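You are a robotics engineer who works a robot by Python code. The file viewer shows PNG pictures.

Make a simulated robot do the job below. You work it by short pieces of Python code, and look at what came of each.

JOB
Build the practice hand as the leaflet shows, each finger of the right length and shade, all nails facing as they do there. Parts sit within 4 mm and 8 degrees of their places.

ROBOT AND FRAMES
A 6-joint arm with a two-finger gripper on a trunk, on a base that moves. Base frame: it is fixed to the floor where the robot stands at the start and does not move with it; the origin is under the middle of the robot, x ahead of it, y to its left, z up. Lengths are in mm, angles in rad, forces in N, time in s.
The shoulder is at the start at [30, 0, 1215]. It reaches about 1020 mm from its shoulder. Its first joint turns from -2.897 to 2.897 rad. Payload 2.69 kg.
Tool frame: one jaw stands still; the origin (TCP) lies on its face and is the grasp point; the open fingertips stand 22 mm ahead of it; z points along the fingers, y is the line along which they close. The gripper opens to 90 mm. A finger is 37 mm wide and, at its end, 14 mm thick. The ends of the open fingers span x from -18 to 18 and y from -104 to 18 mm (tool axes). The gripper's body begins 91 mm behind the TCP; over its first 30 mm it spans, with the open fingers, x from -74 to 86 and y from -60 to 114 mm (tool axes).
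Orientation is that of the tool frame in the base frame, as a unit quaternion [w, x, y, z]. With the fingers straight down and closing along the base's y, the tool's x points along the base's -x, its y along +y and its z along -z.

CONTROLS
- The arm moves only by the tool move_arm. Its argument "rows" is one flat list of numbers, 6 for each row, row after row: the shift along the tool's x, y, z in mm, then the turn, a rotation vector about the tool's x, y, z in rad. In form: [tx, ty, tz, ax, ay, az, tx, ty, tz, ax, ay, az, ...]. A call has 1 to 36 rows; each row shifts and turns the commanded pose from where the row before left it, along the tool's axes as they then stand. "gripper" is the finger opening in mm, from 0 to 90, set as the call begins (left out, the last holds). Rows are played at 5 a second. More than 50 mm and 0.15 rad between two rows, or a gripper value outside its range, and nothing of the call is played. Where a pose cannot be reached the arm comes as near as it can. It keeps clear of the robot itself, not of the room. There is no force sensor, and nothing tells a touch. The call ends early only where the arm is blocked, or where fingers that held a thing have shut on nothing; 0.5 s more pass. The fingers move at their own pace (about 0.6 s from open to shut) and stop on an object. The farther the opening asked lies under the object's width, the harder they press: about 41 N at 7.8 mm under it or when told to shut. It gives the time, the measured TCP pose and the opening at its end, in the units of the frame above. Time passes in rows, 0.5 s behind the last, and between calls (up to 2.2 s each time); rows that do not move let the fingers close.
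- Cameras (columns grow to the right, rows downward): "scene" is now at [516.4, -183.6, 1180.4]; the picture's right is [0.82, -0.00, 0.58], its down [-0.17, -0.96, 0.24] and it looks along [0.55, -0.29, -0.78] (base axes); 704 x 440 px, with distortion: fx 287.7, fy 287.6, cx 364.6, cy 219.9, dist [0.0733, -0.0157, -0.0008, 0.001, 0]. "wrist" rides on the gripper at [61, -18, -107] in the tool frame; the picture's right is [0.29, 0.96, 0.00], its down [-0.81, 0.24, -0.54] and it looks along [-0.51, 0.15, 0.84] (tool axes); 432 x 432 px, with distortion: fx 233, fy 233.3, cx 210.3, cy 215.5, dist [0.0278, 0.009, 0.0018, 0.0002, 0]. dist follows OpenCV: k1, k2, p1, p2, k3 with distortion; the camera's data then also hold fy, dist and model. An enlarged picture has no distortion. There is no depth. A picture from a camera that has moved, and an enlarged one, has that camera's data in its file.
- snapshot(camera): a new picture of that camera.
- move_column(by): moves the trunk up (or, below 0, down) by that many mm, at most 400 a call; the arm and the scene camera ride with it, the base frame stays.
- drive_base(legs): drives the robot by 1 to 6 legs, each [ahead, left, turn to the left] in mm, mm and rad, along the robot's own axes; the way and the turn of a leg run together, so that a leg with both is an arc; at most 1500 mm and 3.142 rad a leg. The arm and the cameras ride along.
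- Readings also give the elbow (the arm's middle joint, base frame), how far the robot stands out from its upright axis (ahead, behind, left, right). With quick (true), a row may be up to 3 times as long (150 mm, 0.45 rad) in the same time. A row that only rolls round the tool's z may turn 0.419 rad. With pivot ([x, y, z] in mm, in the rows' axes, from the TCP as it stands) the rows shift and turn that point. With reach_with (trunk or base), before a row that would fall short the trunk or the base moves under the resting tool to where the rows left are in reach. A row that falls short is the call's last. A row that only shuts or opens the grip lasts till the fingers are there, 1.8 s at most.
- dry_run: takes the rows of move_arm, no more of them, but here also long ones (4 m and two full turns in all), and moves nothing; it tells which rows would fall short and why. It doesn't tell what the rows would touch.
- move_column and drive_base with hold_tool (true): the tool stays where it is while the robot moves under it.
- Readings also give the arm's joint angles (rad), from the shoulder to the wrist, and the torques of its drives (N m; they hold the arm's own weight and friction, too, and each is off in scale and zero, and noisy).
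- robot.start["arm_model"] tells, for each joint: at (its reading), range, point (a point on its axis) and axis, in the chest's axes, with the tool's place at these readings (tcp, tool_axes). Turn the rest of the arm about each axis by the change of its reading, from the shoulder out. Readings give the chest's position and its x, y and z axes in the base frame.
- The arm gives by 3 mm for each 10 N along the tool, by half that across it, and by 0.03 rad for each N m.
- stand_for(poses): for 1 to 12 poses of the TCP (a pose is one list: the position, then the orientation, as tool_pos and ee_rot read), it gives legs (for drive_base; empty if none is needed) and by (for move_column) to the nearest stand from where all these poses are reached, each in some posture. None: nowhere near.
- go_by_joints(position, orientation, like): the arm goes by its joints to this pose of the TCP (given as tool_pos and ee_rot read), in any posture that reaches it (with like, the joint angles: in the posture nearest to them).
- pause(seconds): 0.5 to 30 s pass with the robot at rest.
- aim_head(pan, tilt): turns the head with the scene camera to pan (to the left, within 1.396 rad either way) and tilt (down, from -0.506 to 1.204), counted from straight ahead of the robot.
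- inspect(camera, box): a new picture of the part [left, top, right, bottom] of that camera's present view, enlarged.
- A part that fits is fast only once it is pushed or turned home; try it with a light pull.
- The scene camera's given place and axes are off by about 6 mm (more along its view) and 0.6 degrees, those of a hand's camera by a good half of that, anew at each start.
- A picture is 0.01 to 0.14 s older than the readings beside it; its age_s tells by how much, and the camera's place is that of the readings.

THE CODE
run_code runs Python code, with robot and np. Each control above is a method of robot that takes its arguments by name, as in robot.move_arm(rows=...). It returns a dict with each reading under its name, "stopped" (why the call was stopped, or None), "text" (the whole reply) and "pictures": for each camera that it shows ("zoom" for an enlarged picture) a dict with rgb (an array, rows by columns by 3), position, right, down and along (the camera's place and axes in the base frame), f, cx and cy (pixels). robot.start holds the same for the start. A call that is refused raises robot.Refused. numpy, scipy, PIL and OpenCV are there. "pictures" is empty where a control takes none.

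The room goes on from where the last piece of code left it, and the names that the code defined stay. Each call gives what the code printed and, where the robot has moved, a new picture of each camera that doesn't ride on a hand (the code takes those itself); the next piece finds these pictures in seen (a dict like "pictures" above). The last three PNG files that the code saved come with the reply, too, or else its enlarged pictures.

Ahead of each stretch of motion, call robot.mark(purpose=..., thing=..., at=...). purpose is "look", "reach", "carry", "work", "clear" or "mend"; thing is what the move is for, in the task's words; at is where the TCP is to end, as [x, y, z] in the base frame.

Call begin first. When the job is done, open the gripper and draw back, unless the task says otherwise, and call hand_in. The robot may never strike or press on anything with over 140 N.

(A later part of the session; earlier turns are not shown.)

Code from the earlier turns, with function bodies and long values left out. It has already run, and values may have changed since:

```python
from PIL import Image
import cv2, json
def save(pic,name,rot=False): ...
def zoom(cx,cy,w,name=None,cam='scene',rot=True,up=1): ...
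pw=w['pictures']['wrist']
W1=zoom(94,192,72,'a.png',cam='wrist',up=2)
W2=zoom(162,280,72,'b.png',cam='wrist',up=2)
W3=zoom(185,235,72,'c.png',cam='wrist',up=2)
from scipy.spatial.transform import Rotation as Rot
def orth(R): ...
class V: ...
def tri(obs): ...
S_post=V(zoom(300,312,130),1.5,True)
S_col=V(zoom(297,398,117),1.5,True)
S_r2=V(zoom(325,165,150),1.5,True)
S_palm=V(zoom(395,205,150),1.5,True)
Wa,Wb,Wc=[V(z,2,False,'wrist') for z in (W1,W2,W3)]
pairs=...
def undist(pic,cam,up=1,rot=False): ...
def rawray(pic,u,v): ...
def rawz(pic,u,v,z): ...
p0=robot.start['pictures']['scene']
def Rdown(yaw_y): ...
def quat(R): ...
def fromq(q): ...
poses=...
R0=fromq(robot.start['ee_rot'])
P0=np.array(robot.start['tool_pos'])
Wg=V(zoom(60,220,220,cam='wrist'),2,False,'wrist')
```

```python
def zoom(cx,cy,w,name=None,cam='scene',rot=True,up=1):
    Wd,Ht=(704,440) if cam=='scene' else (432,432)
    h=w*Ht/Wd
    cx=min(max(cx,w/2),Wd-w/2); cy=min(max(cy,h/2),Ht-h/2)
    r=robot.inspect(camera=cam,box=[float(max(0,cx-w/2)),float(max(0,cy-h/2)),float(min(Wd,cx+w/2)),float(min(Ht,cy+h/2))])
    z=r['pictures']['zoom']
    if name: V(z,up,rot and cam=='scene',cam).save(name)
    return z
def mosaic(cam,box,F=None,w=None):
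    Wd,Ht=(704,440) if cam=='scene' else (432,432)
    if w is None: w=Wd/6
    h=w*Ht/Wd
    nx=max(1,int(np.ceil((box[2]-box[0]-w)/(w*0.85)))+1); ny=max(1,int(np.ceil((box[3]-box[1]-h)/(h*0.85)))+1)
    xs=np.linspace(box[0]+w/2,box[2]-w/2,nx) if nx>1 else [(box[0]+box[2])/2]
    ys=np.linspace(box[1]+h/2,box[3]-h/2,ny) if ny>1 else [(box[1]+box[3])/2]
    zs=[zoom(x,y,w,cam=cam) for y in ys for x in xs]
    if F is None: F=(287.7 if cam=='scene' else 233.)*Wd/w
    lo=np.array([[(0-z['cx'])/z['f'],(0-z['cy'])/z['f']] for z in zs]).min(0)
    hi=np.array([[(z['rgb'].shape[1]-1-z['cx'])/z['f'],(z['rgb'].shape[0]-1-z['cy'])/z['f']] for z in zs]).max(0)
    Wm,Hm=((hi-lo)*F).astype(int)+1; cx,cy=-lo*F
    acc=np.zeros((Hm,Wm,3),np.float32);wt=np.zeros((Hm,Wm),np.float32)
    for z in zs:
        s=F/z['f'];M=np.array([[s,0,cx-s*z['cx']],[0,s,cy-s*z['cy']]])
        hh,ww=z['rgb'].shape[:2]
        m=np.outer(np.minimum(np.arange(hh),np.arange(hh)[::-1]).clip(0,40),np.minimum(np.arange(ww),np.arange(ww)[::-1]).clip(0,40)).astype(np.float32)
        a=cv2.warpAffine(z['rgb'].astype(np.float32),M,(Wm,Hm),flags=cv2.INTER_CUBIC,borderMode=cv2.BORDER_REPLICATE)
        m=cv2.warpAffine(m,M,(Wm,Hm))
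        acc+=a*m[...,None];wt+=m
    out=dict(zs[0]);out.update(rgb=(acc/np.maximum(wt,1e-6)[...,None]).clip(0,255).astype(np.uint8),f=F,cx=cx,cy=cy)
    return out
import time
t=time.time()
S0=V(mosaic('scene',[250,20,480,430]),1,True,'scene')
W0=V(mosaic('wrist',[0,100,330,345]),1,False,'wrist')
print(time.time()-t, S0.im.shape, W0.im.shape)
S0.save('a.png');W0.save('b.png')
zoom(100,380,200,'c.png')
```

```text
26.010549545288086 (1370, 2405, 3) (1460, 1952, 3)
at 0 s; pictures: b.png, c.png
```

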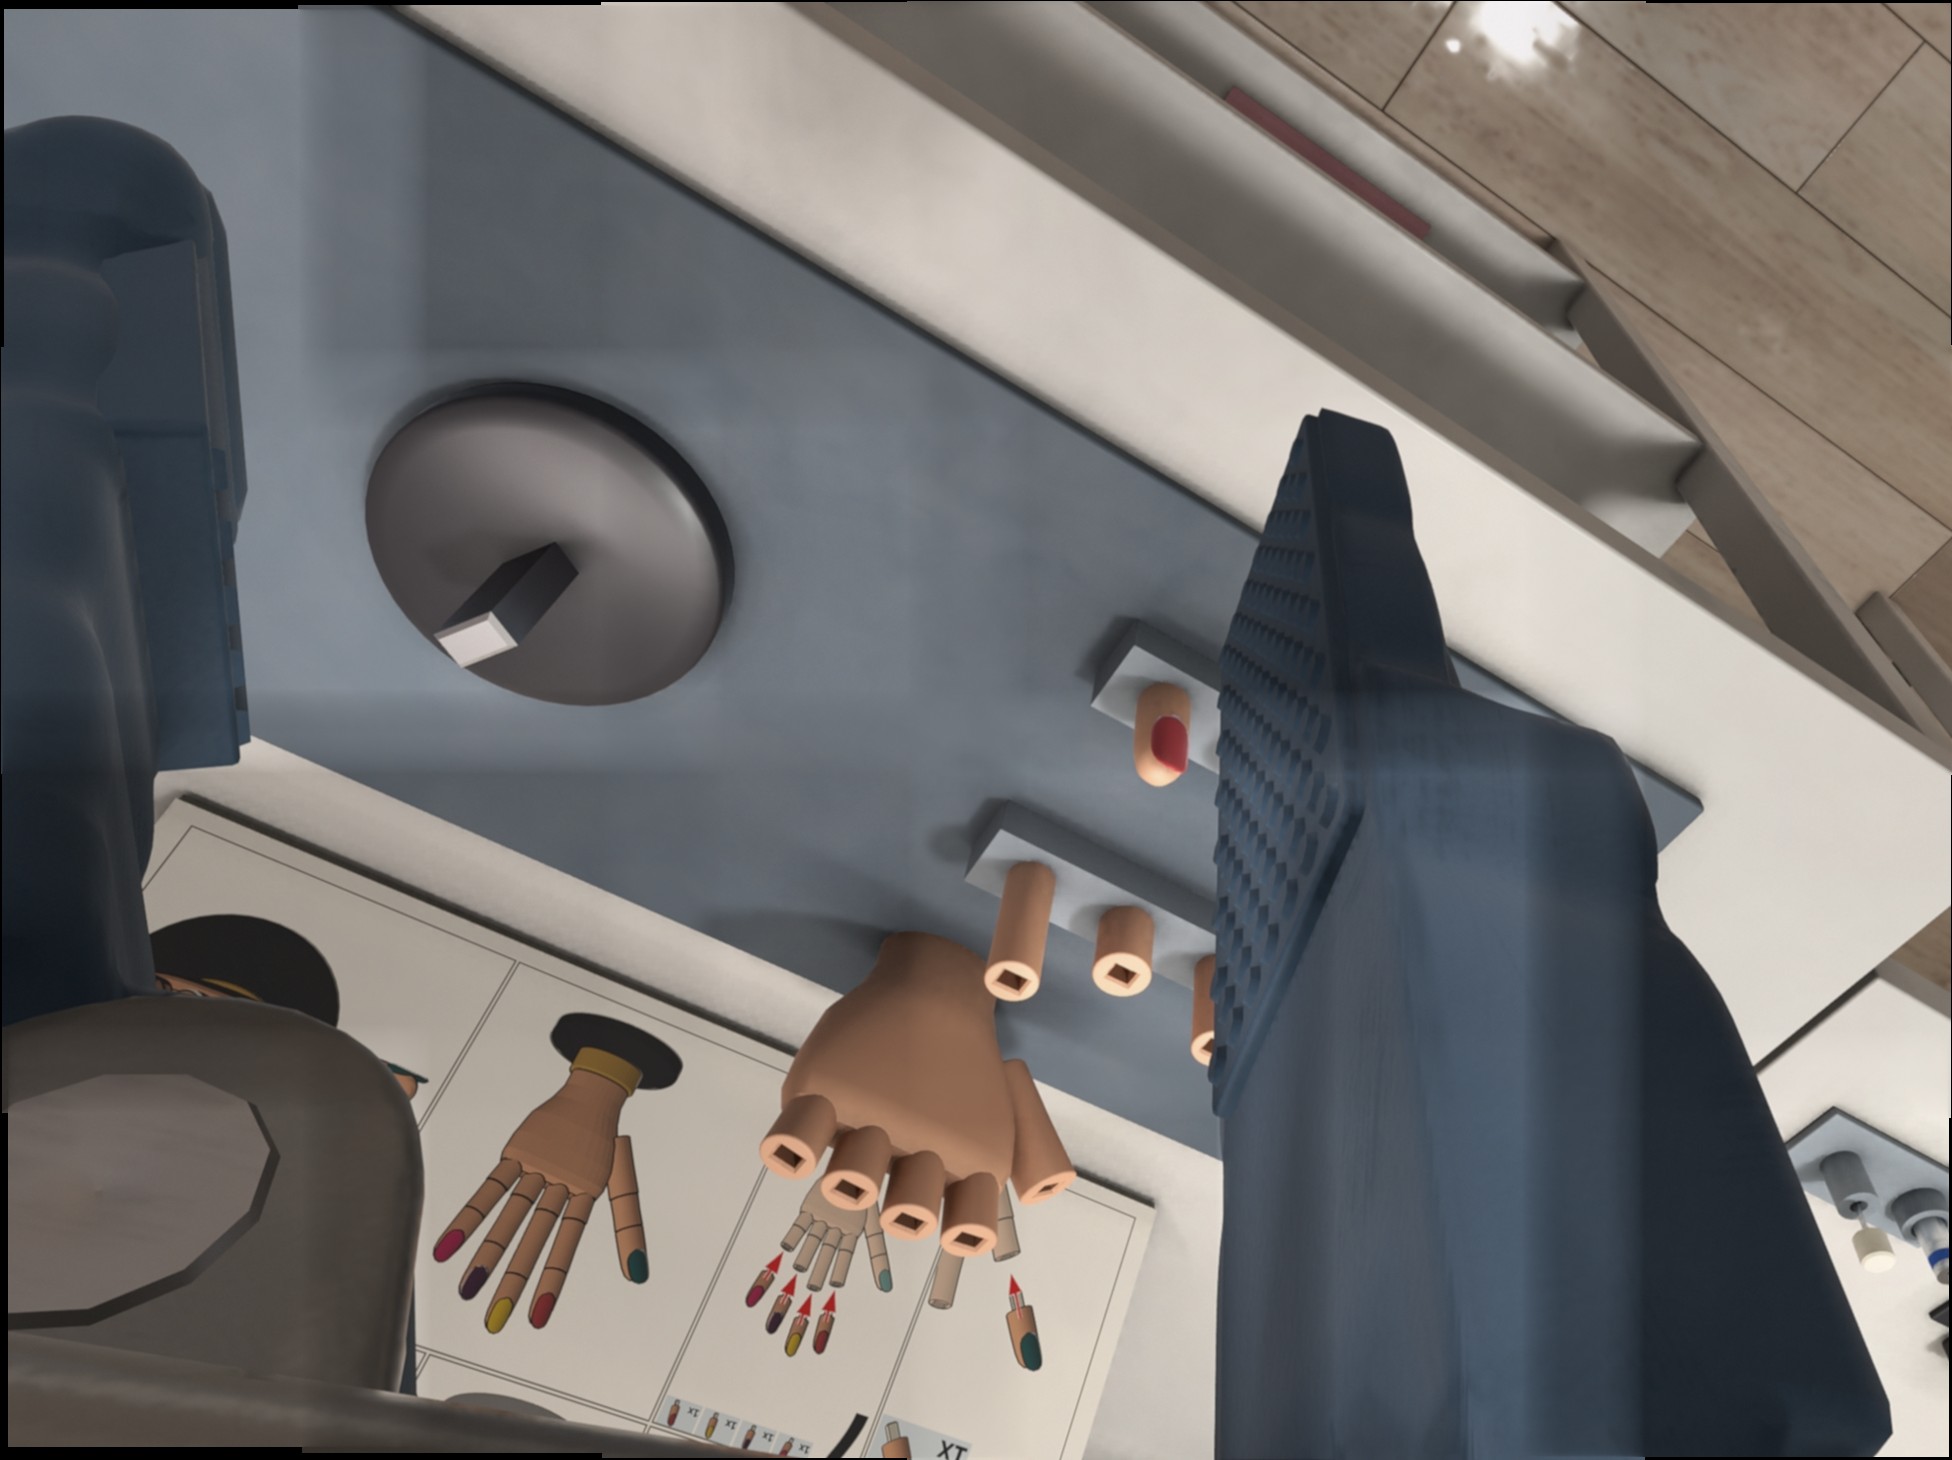

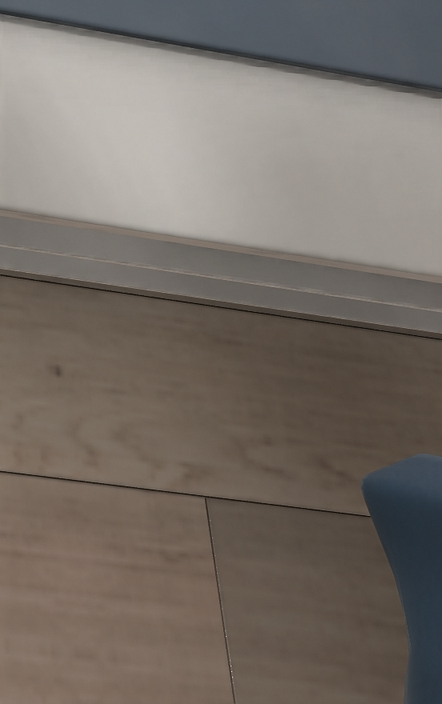

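View /workdir/runs/start0/a.png

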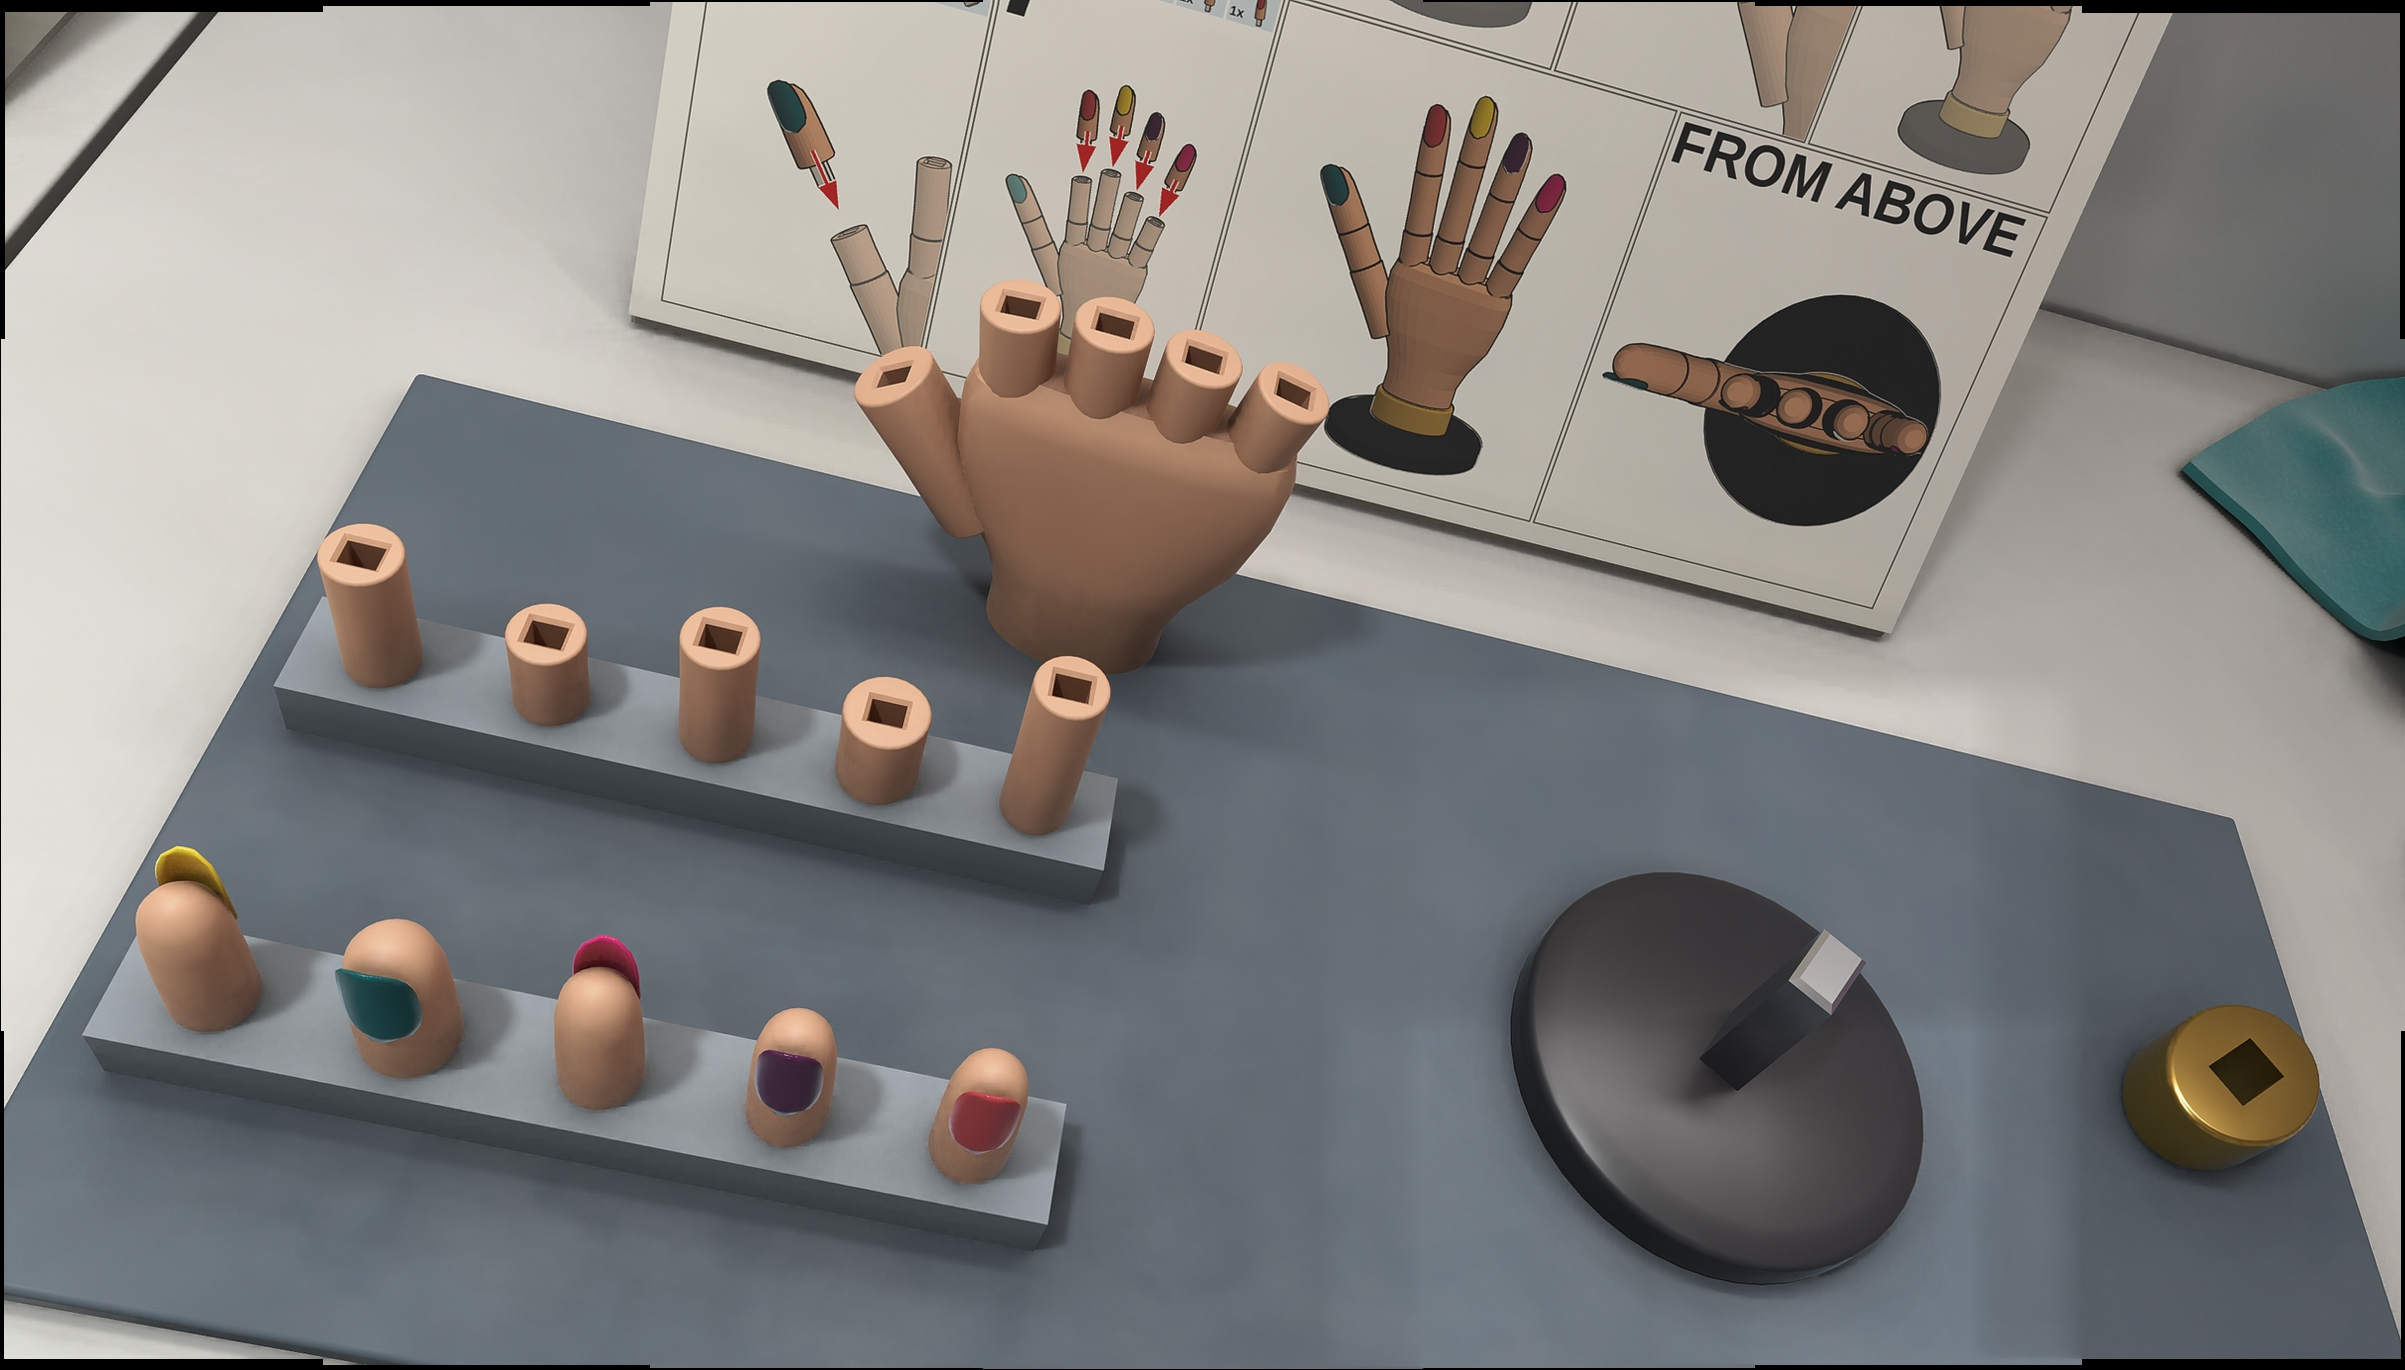

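```python
zoom(100,60,200,'b.png',cam='wrist',up=2)
zoom(330,60,200,'c.png',cam='wrist',up=2)
print(rawz(pw,310,57,200),rawz(pw,255,15,200),rawz(pw,395,5,200))
```

```text
[269.75  42.98 200.  ] [ 221.6 -186.3  200. ] [ 84.35 227.92 200.  ]
at 0 s; pictures: b.png, c.png
```

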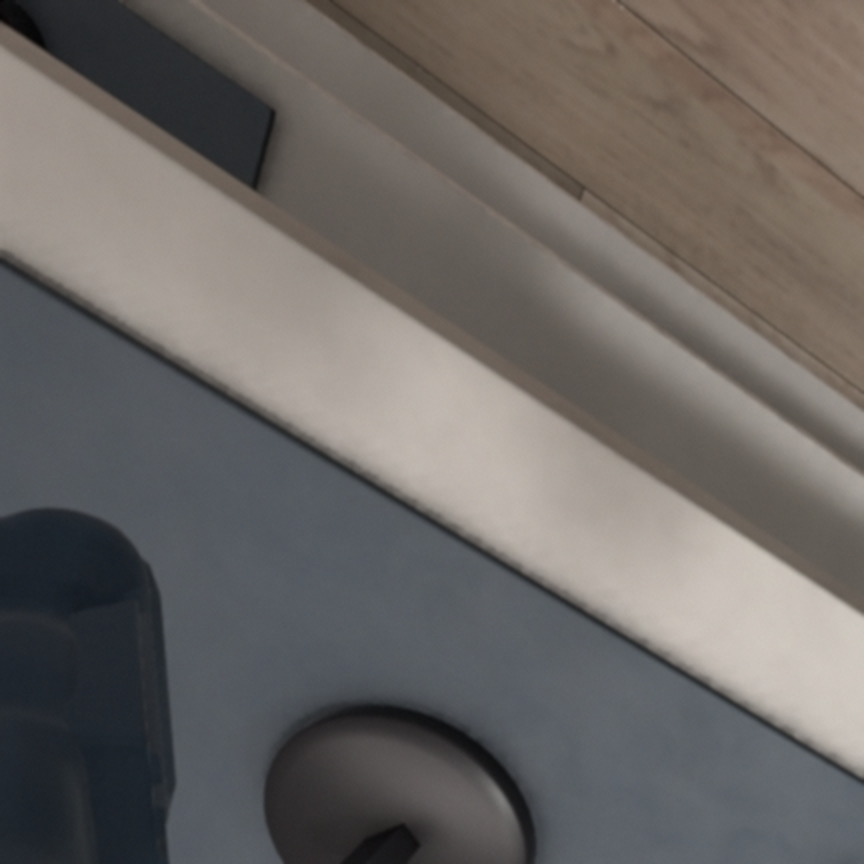

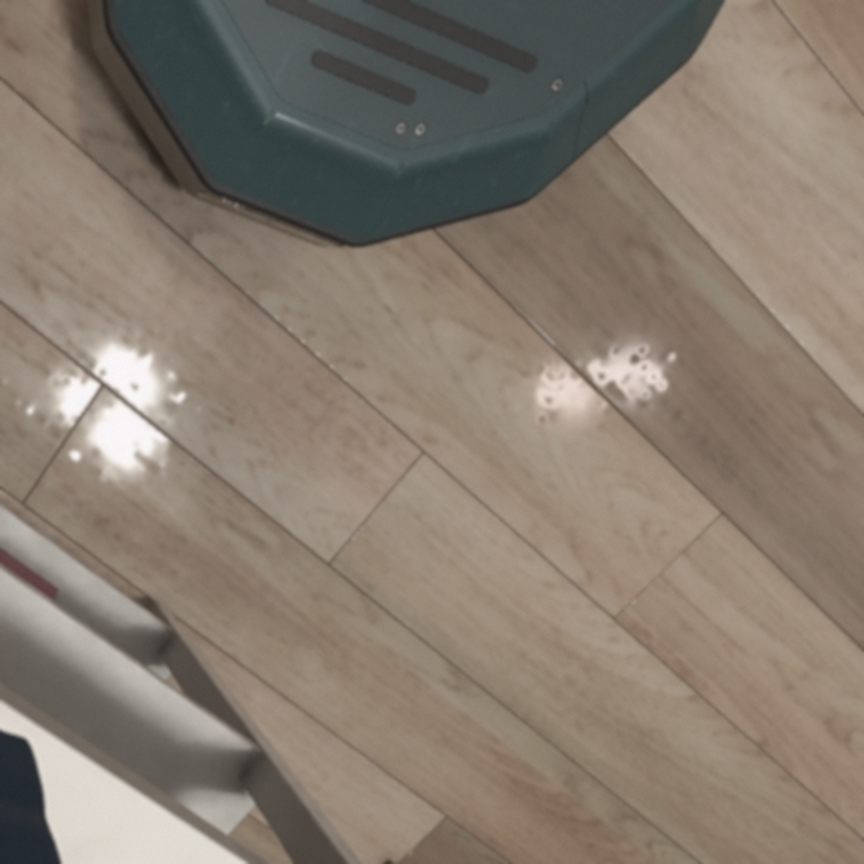

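```python
LOG=[]
def rec(r,tag=''):
    global cur
    cur=r; LOG.append((tag,{k:v for k,v in r.items() if k!='pictures'})); return r
rec(robot.start,'start')
S0.rd=LOG[-1][1];W0.rd=LOG[-1][1]
robot.mark(purpose='reach',thing='gold wrist collar',at=[490,-519,1098])
r=rec(robot.drive_base(legs=[[30,-250,0]]),'drive')
print(r['text'])
```

```text
time: 2.2
tool_pos: [489.9, -521.7, 1098.7]
ee_rot: [-0.001, 0.0, 1.0, 0.002]
width: 90.0
joint angles: [0.562, 0.428, 0.0, 1.902, 0.002, 0.812, -0.564]
joint torques: [1.01, -22.01, 1.33, -9.0, 0.07, 0.13, -0.27]
elbow: [233.6, -362.4, 1568.2]
trunk travel left (down, up): [-283.0, 257.0]
robot x, y, heading: [35.0, -248.5, 0.005]
stands out: [545.0, 270.0, 270.0, 377.0]
chest position: [34.8, -253.5, 1215.2]
chest axes: [[1.0, 0.0003, -0.0026], [-0.0003, 1.0, 0.0017], [0.0026, -0.0017, 1.0]]
head pan, tilt: [-0.618, 0.298]
at 2 s; pictures: scene
```

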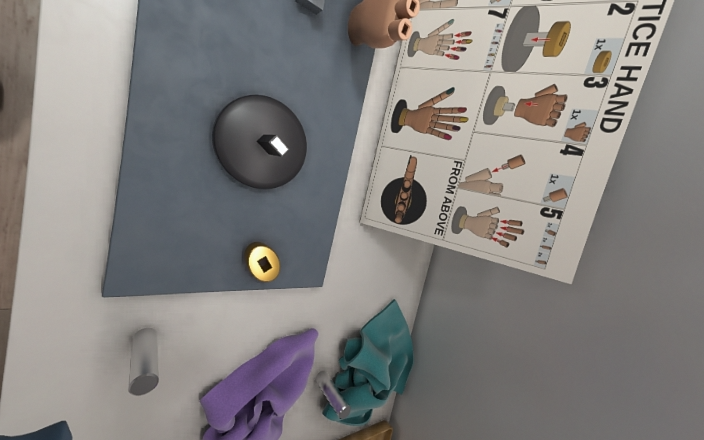

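```python
S1=V(mosaic('scene',[90,0,440,310]),1,True,'scene');S1.rd=LOG[-1][1]
p1=seen['scene']
W1=V(mosaic('wrist',[20,60,432,370]),1,False,'wrist');W1.rd=LOG[-1][1]
print(S1.p,S1.im.shape,W1.p,W1.im.shape)
S0.save('S0.png');W0.save('W0.png');S1.save('S1.png');W1.save('W1.png')
```

```text
[ 547.5 -436.2 1179.8] (2043, 1821, 3) [ 426.8 -539.9 1204.2] (1841, 2423, 3)
at 2 s; pictures: W0.png
```

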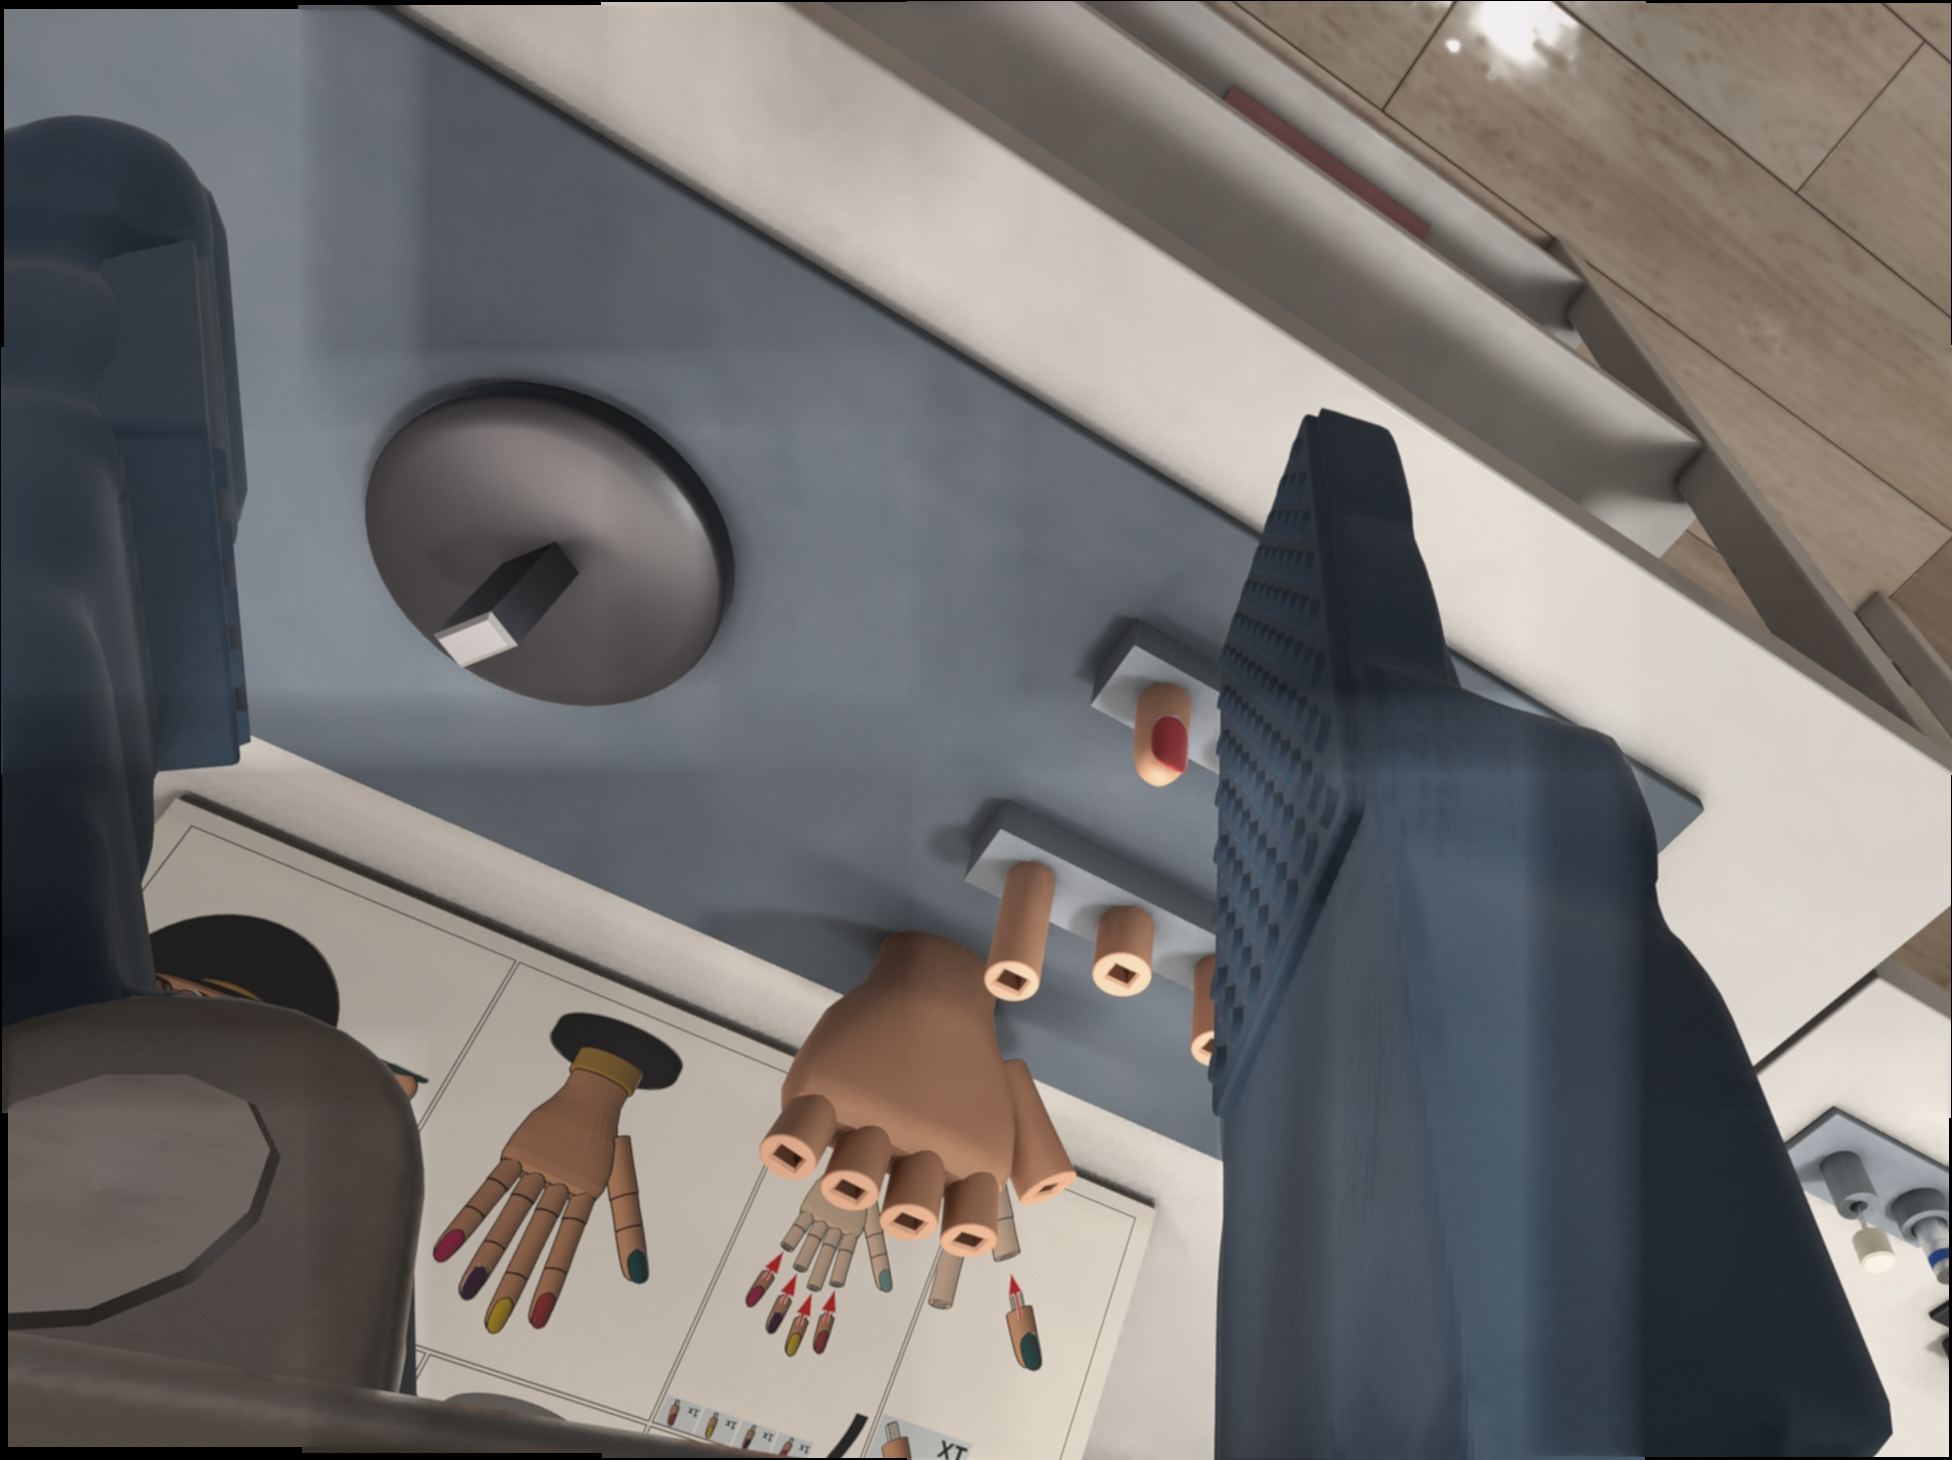

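View /workdir/runs/start0/S1.png

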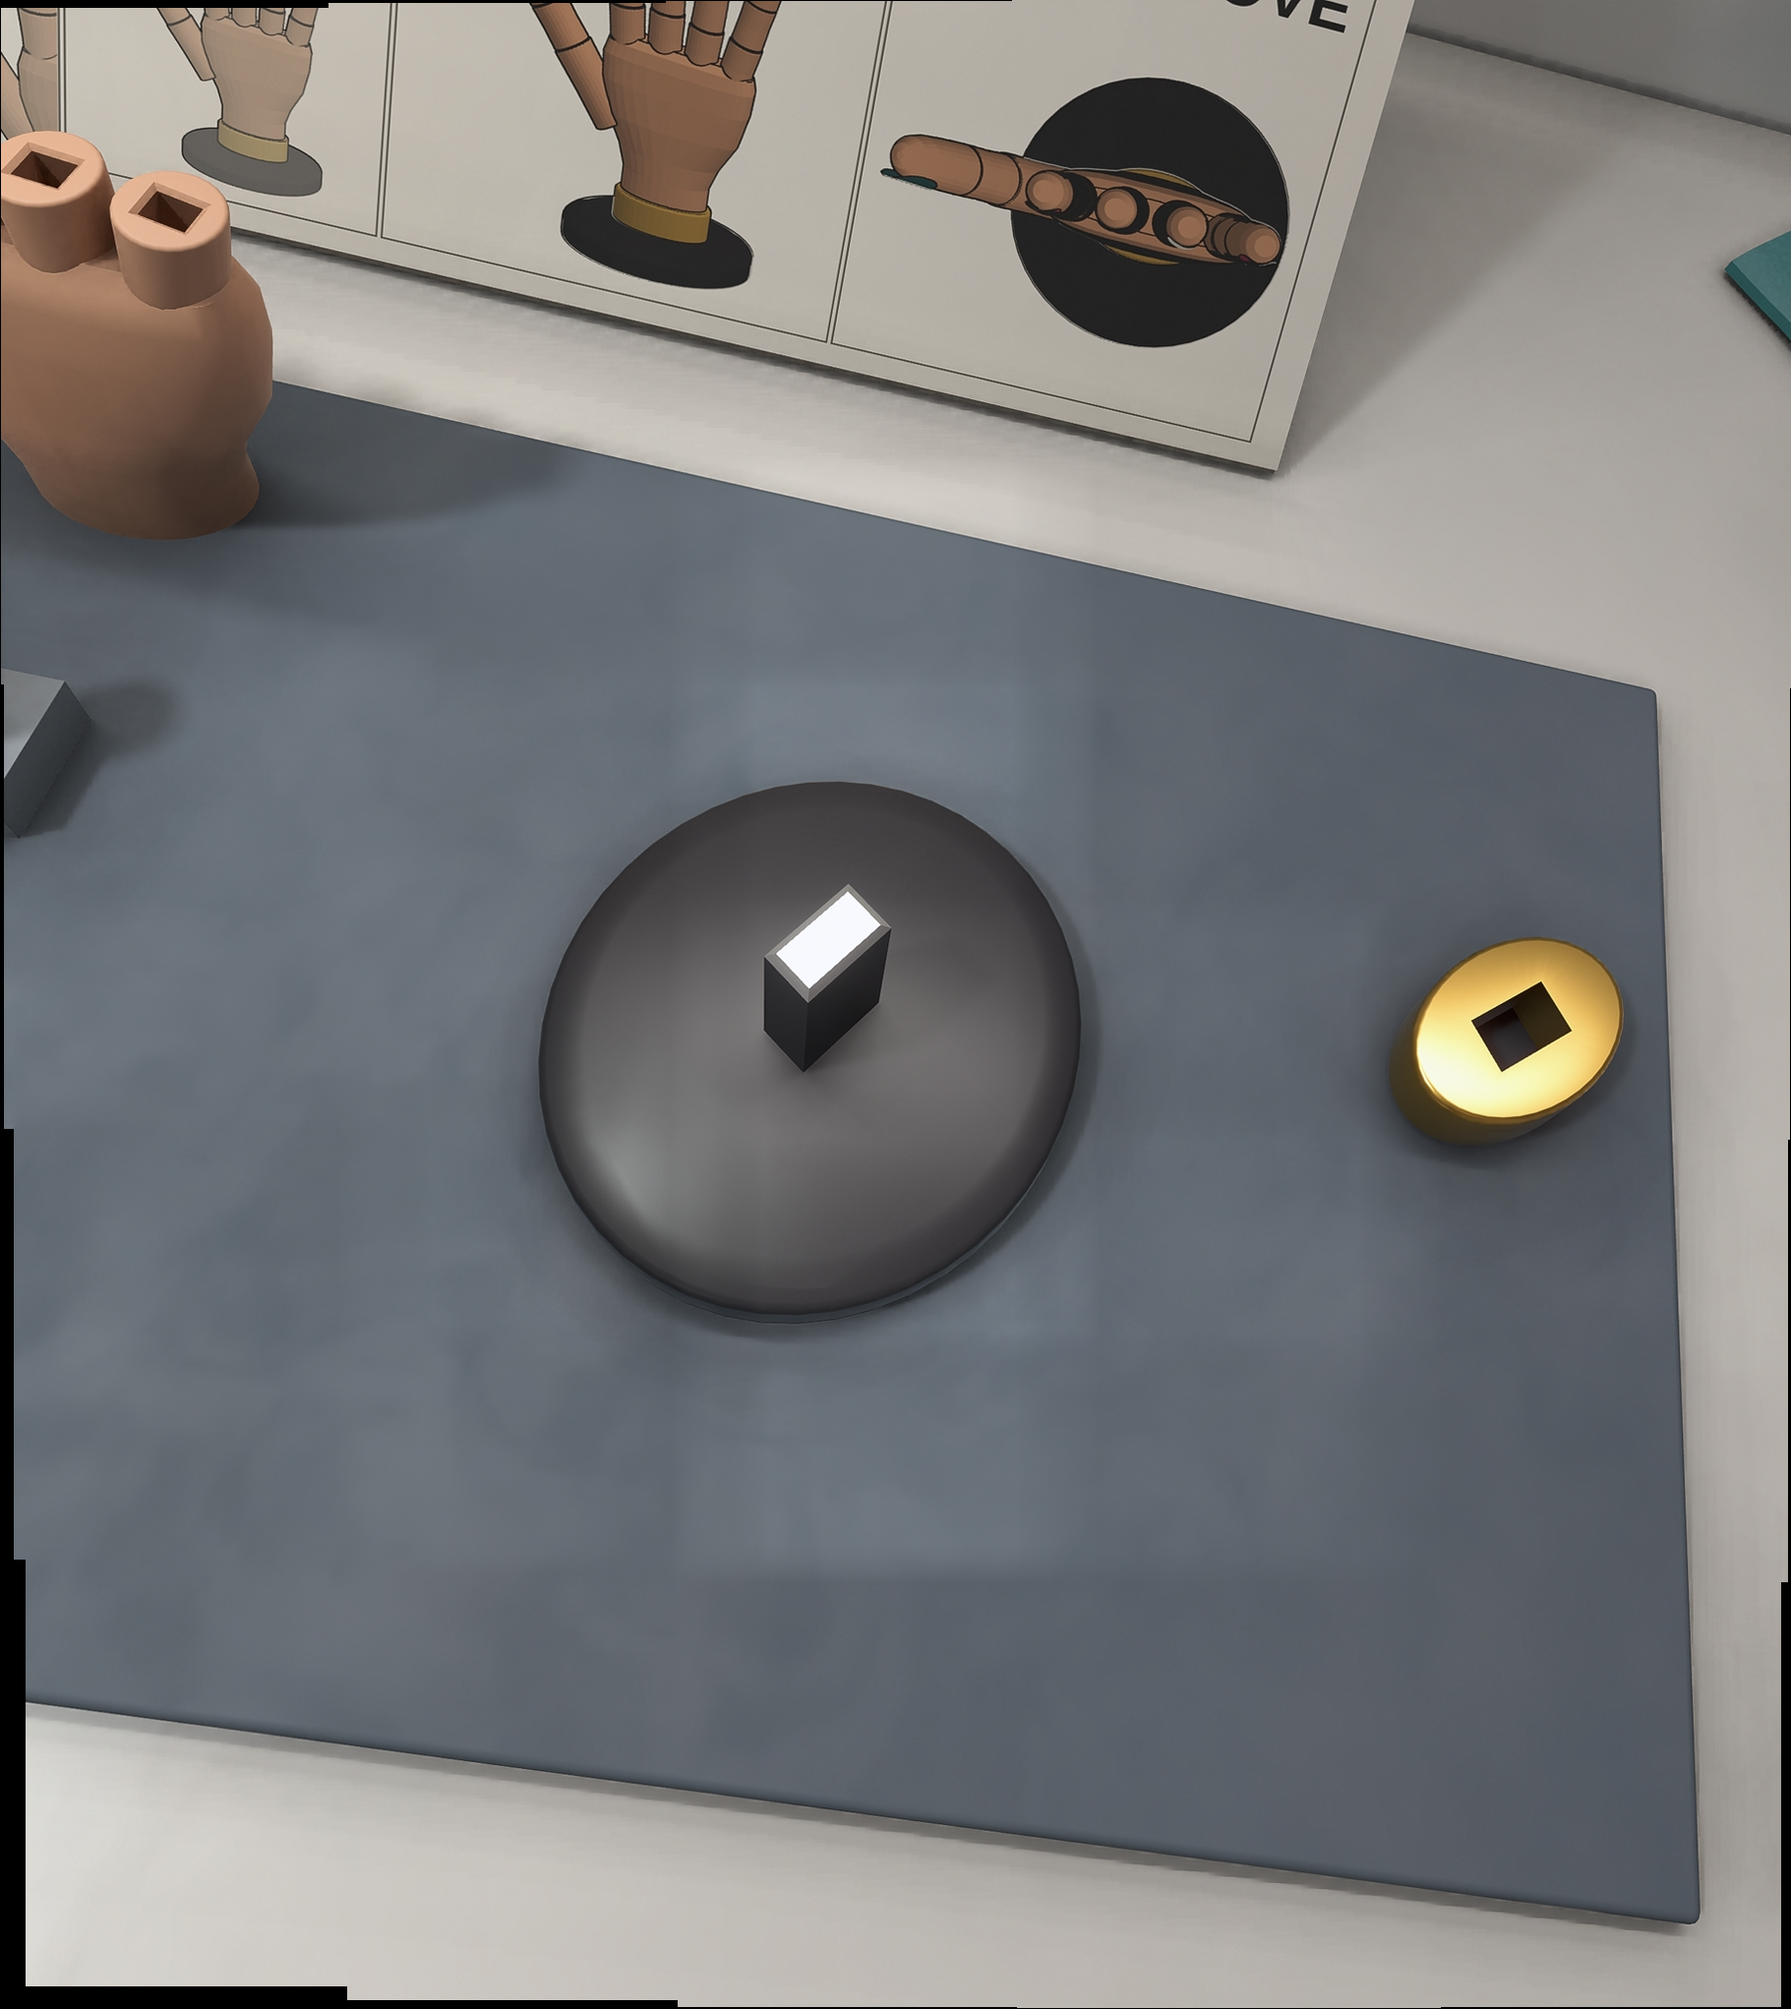

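View /workdir/runs/start0/W1.png

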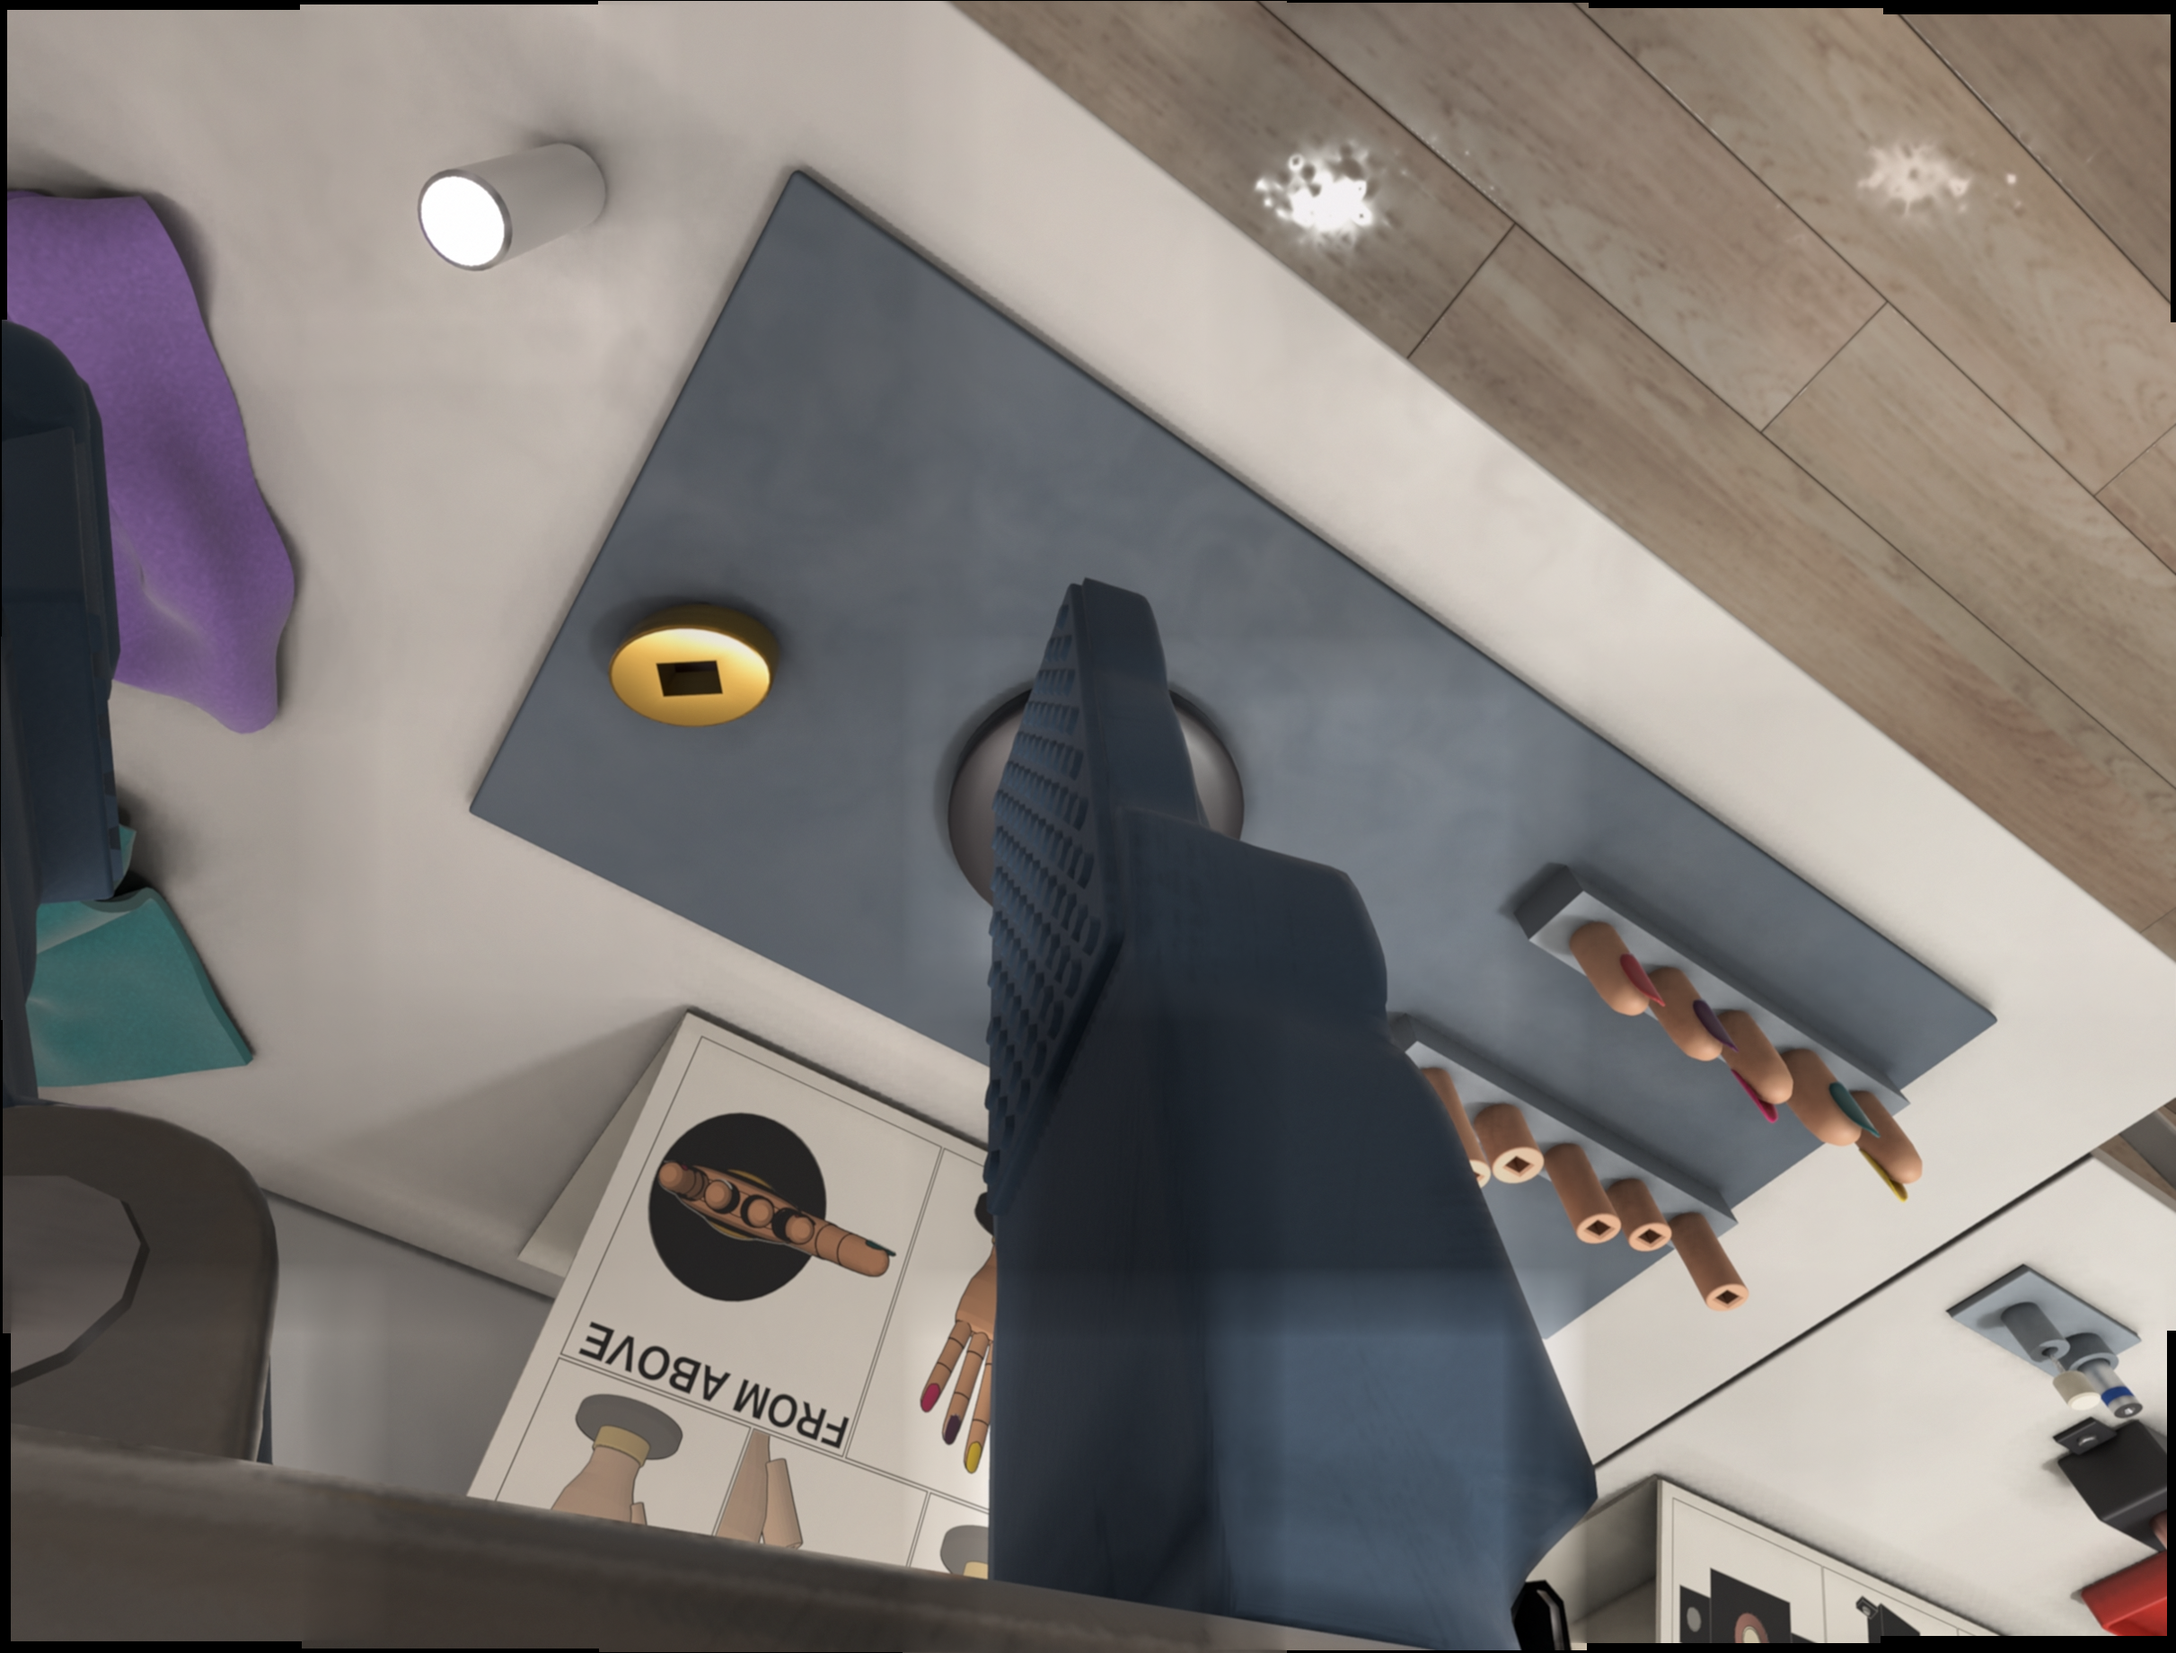

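```python
robot.mark(purpose='look',thing='stand of the practice hand',at=[490,-522,1099])
r=rec(robot.aim_head(pan=-0.67,tilt=0.48),'head')
print(r['text'])
p2=robot.snapshot(camera='scene')['pictures']['scene']
print({k:v for k,v in p2.items() if k!='rgb'})
```

```text
time: 3.3
tool_pos: [489.0, -521.0, 1098.7]
ee_rot: [-0.001, 0.0, 1.0, 0.001]
width: 90.0
joint angles: [0.562, 0.428, 0.0, 1.902, 0.002, 0.812, -0.562]
joint torques: [1.24, -22.0, 1.12, -9.24, 0.0, 0.04, -0.27]
elbow: [232.7, -363.1, 1568.0]
trunk travel left (down, up): [-283.0, 257.0]
robot x, y, heading: [34.9, -248.3, 0.005]
stands out: [549.0, 270.0, 270.0, 376.0]
chest position: [34.4, -253.4, 1213.9]
chest axes: [[1.0, 0.0005, -0.0025], [-0.0005, 1.0, 0.0013], [0.0025, -0.0013, 1.0]]
head pan, tilt: [-0.668, 0.478]
{'position': array([ 550.1, -453.1, 1184.9]), 'right': array([ 0.79, -0.  ,  0.62]), 'down': array([-0.28, -0.89,  0.36]), 'along': array([ 0.55, -0.46, -0.7 ]), 'f': 287.7, 'cx': 364.6, 'cy': 219.9, 'fy': 287.6, 'dist': array([ 0.07, -0.02, -0.  ,  0.  ,  0.  ]), 'model': 'radial', 'age_s': 0.028}
at 3 s; pictures: scene
```

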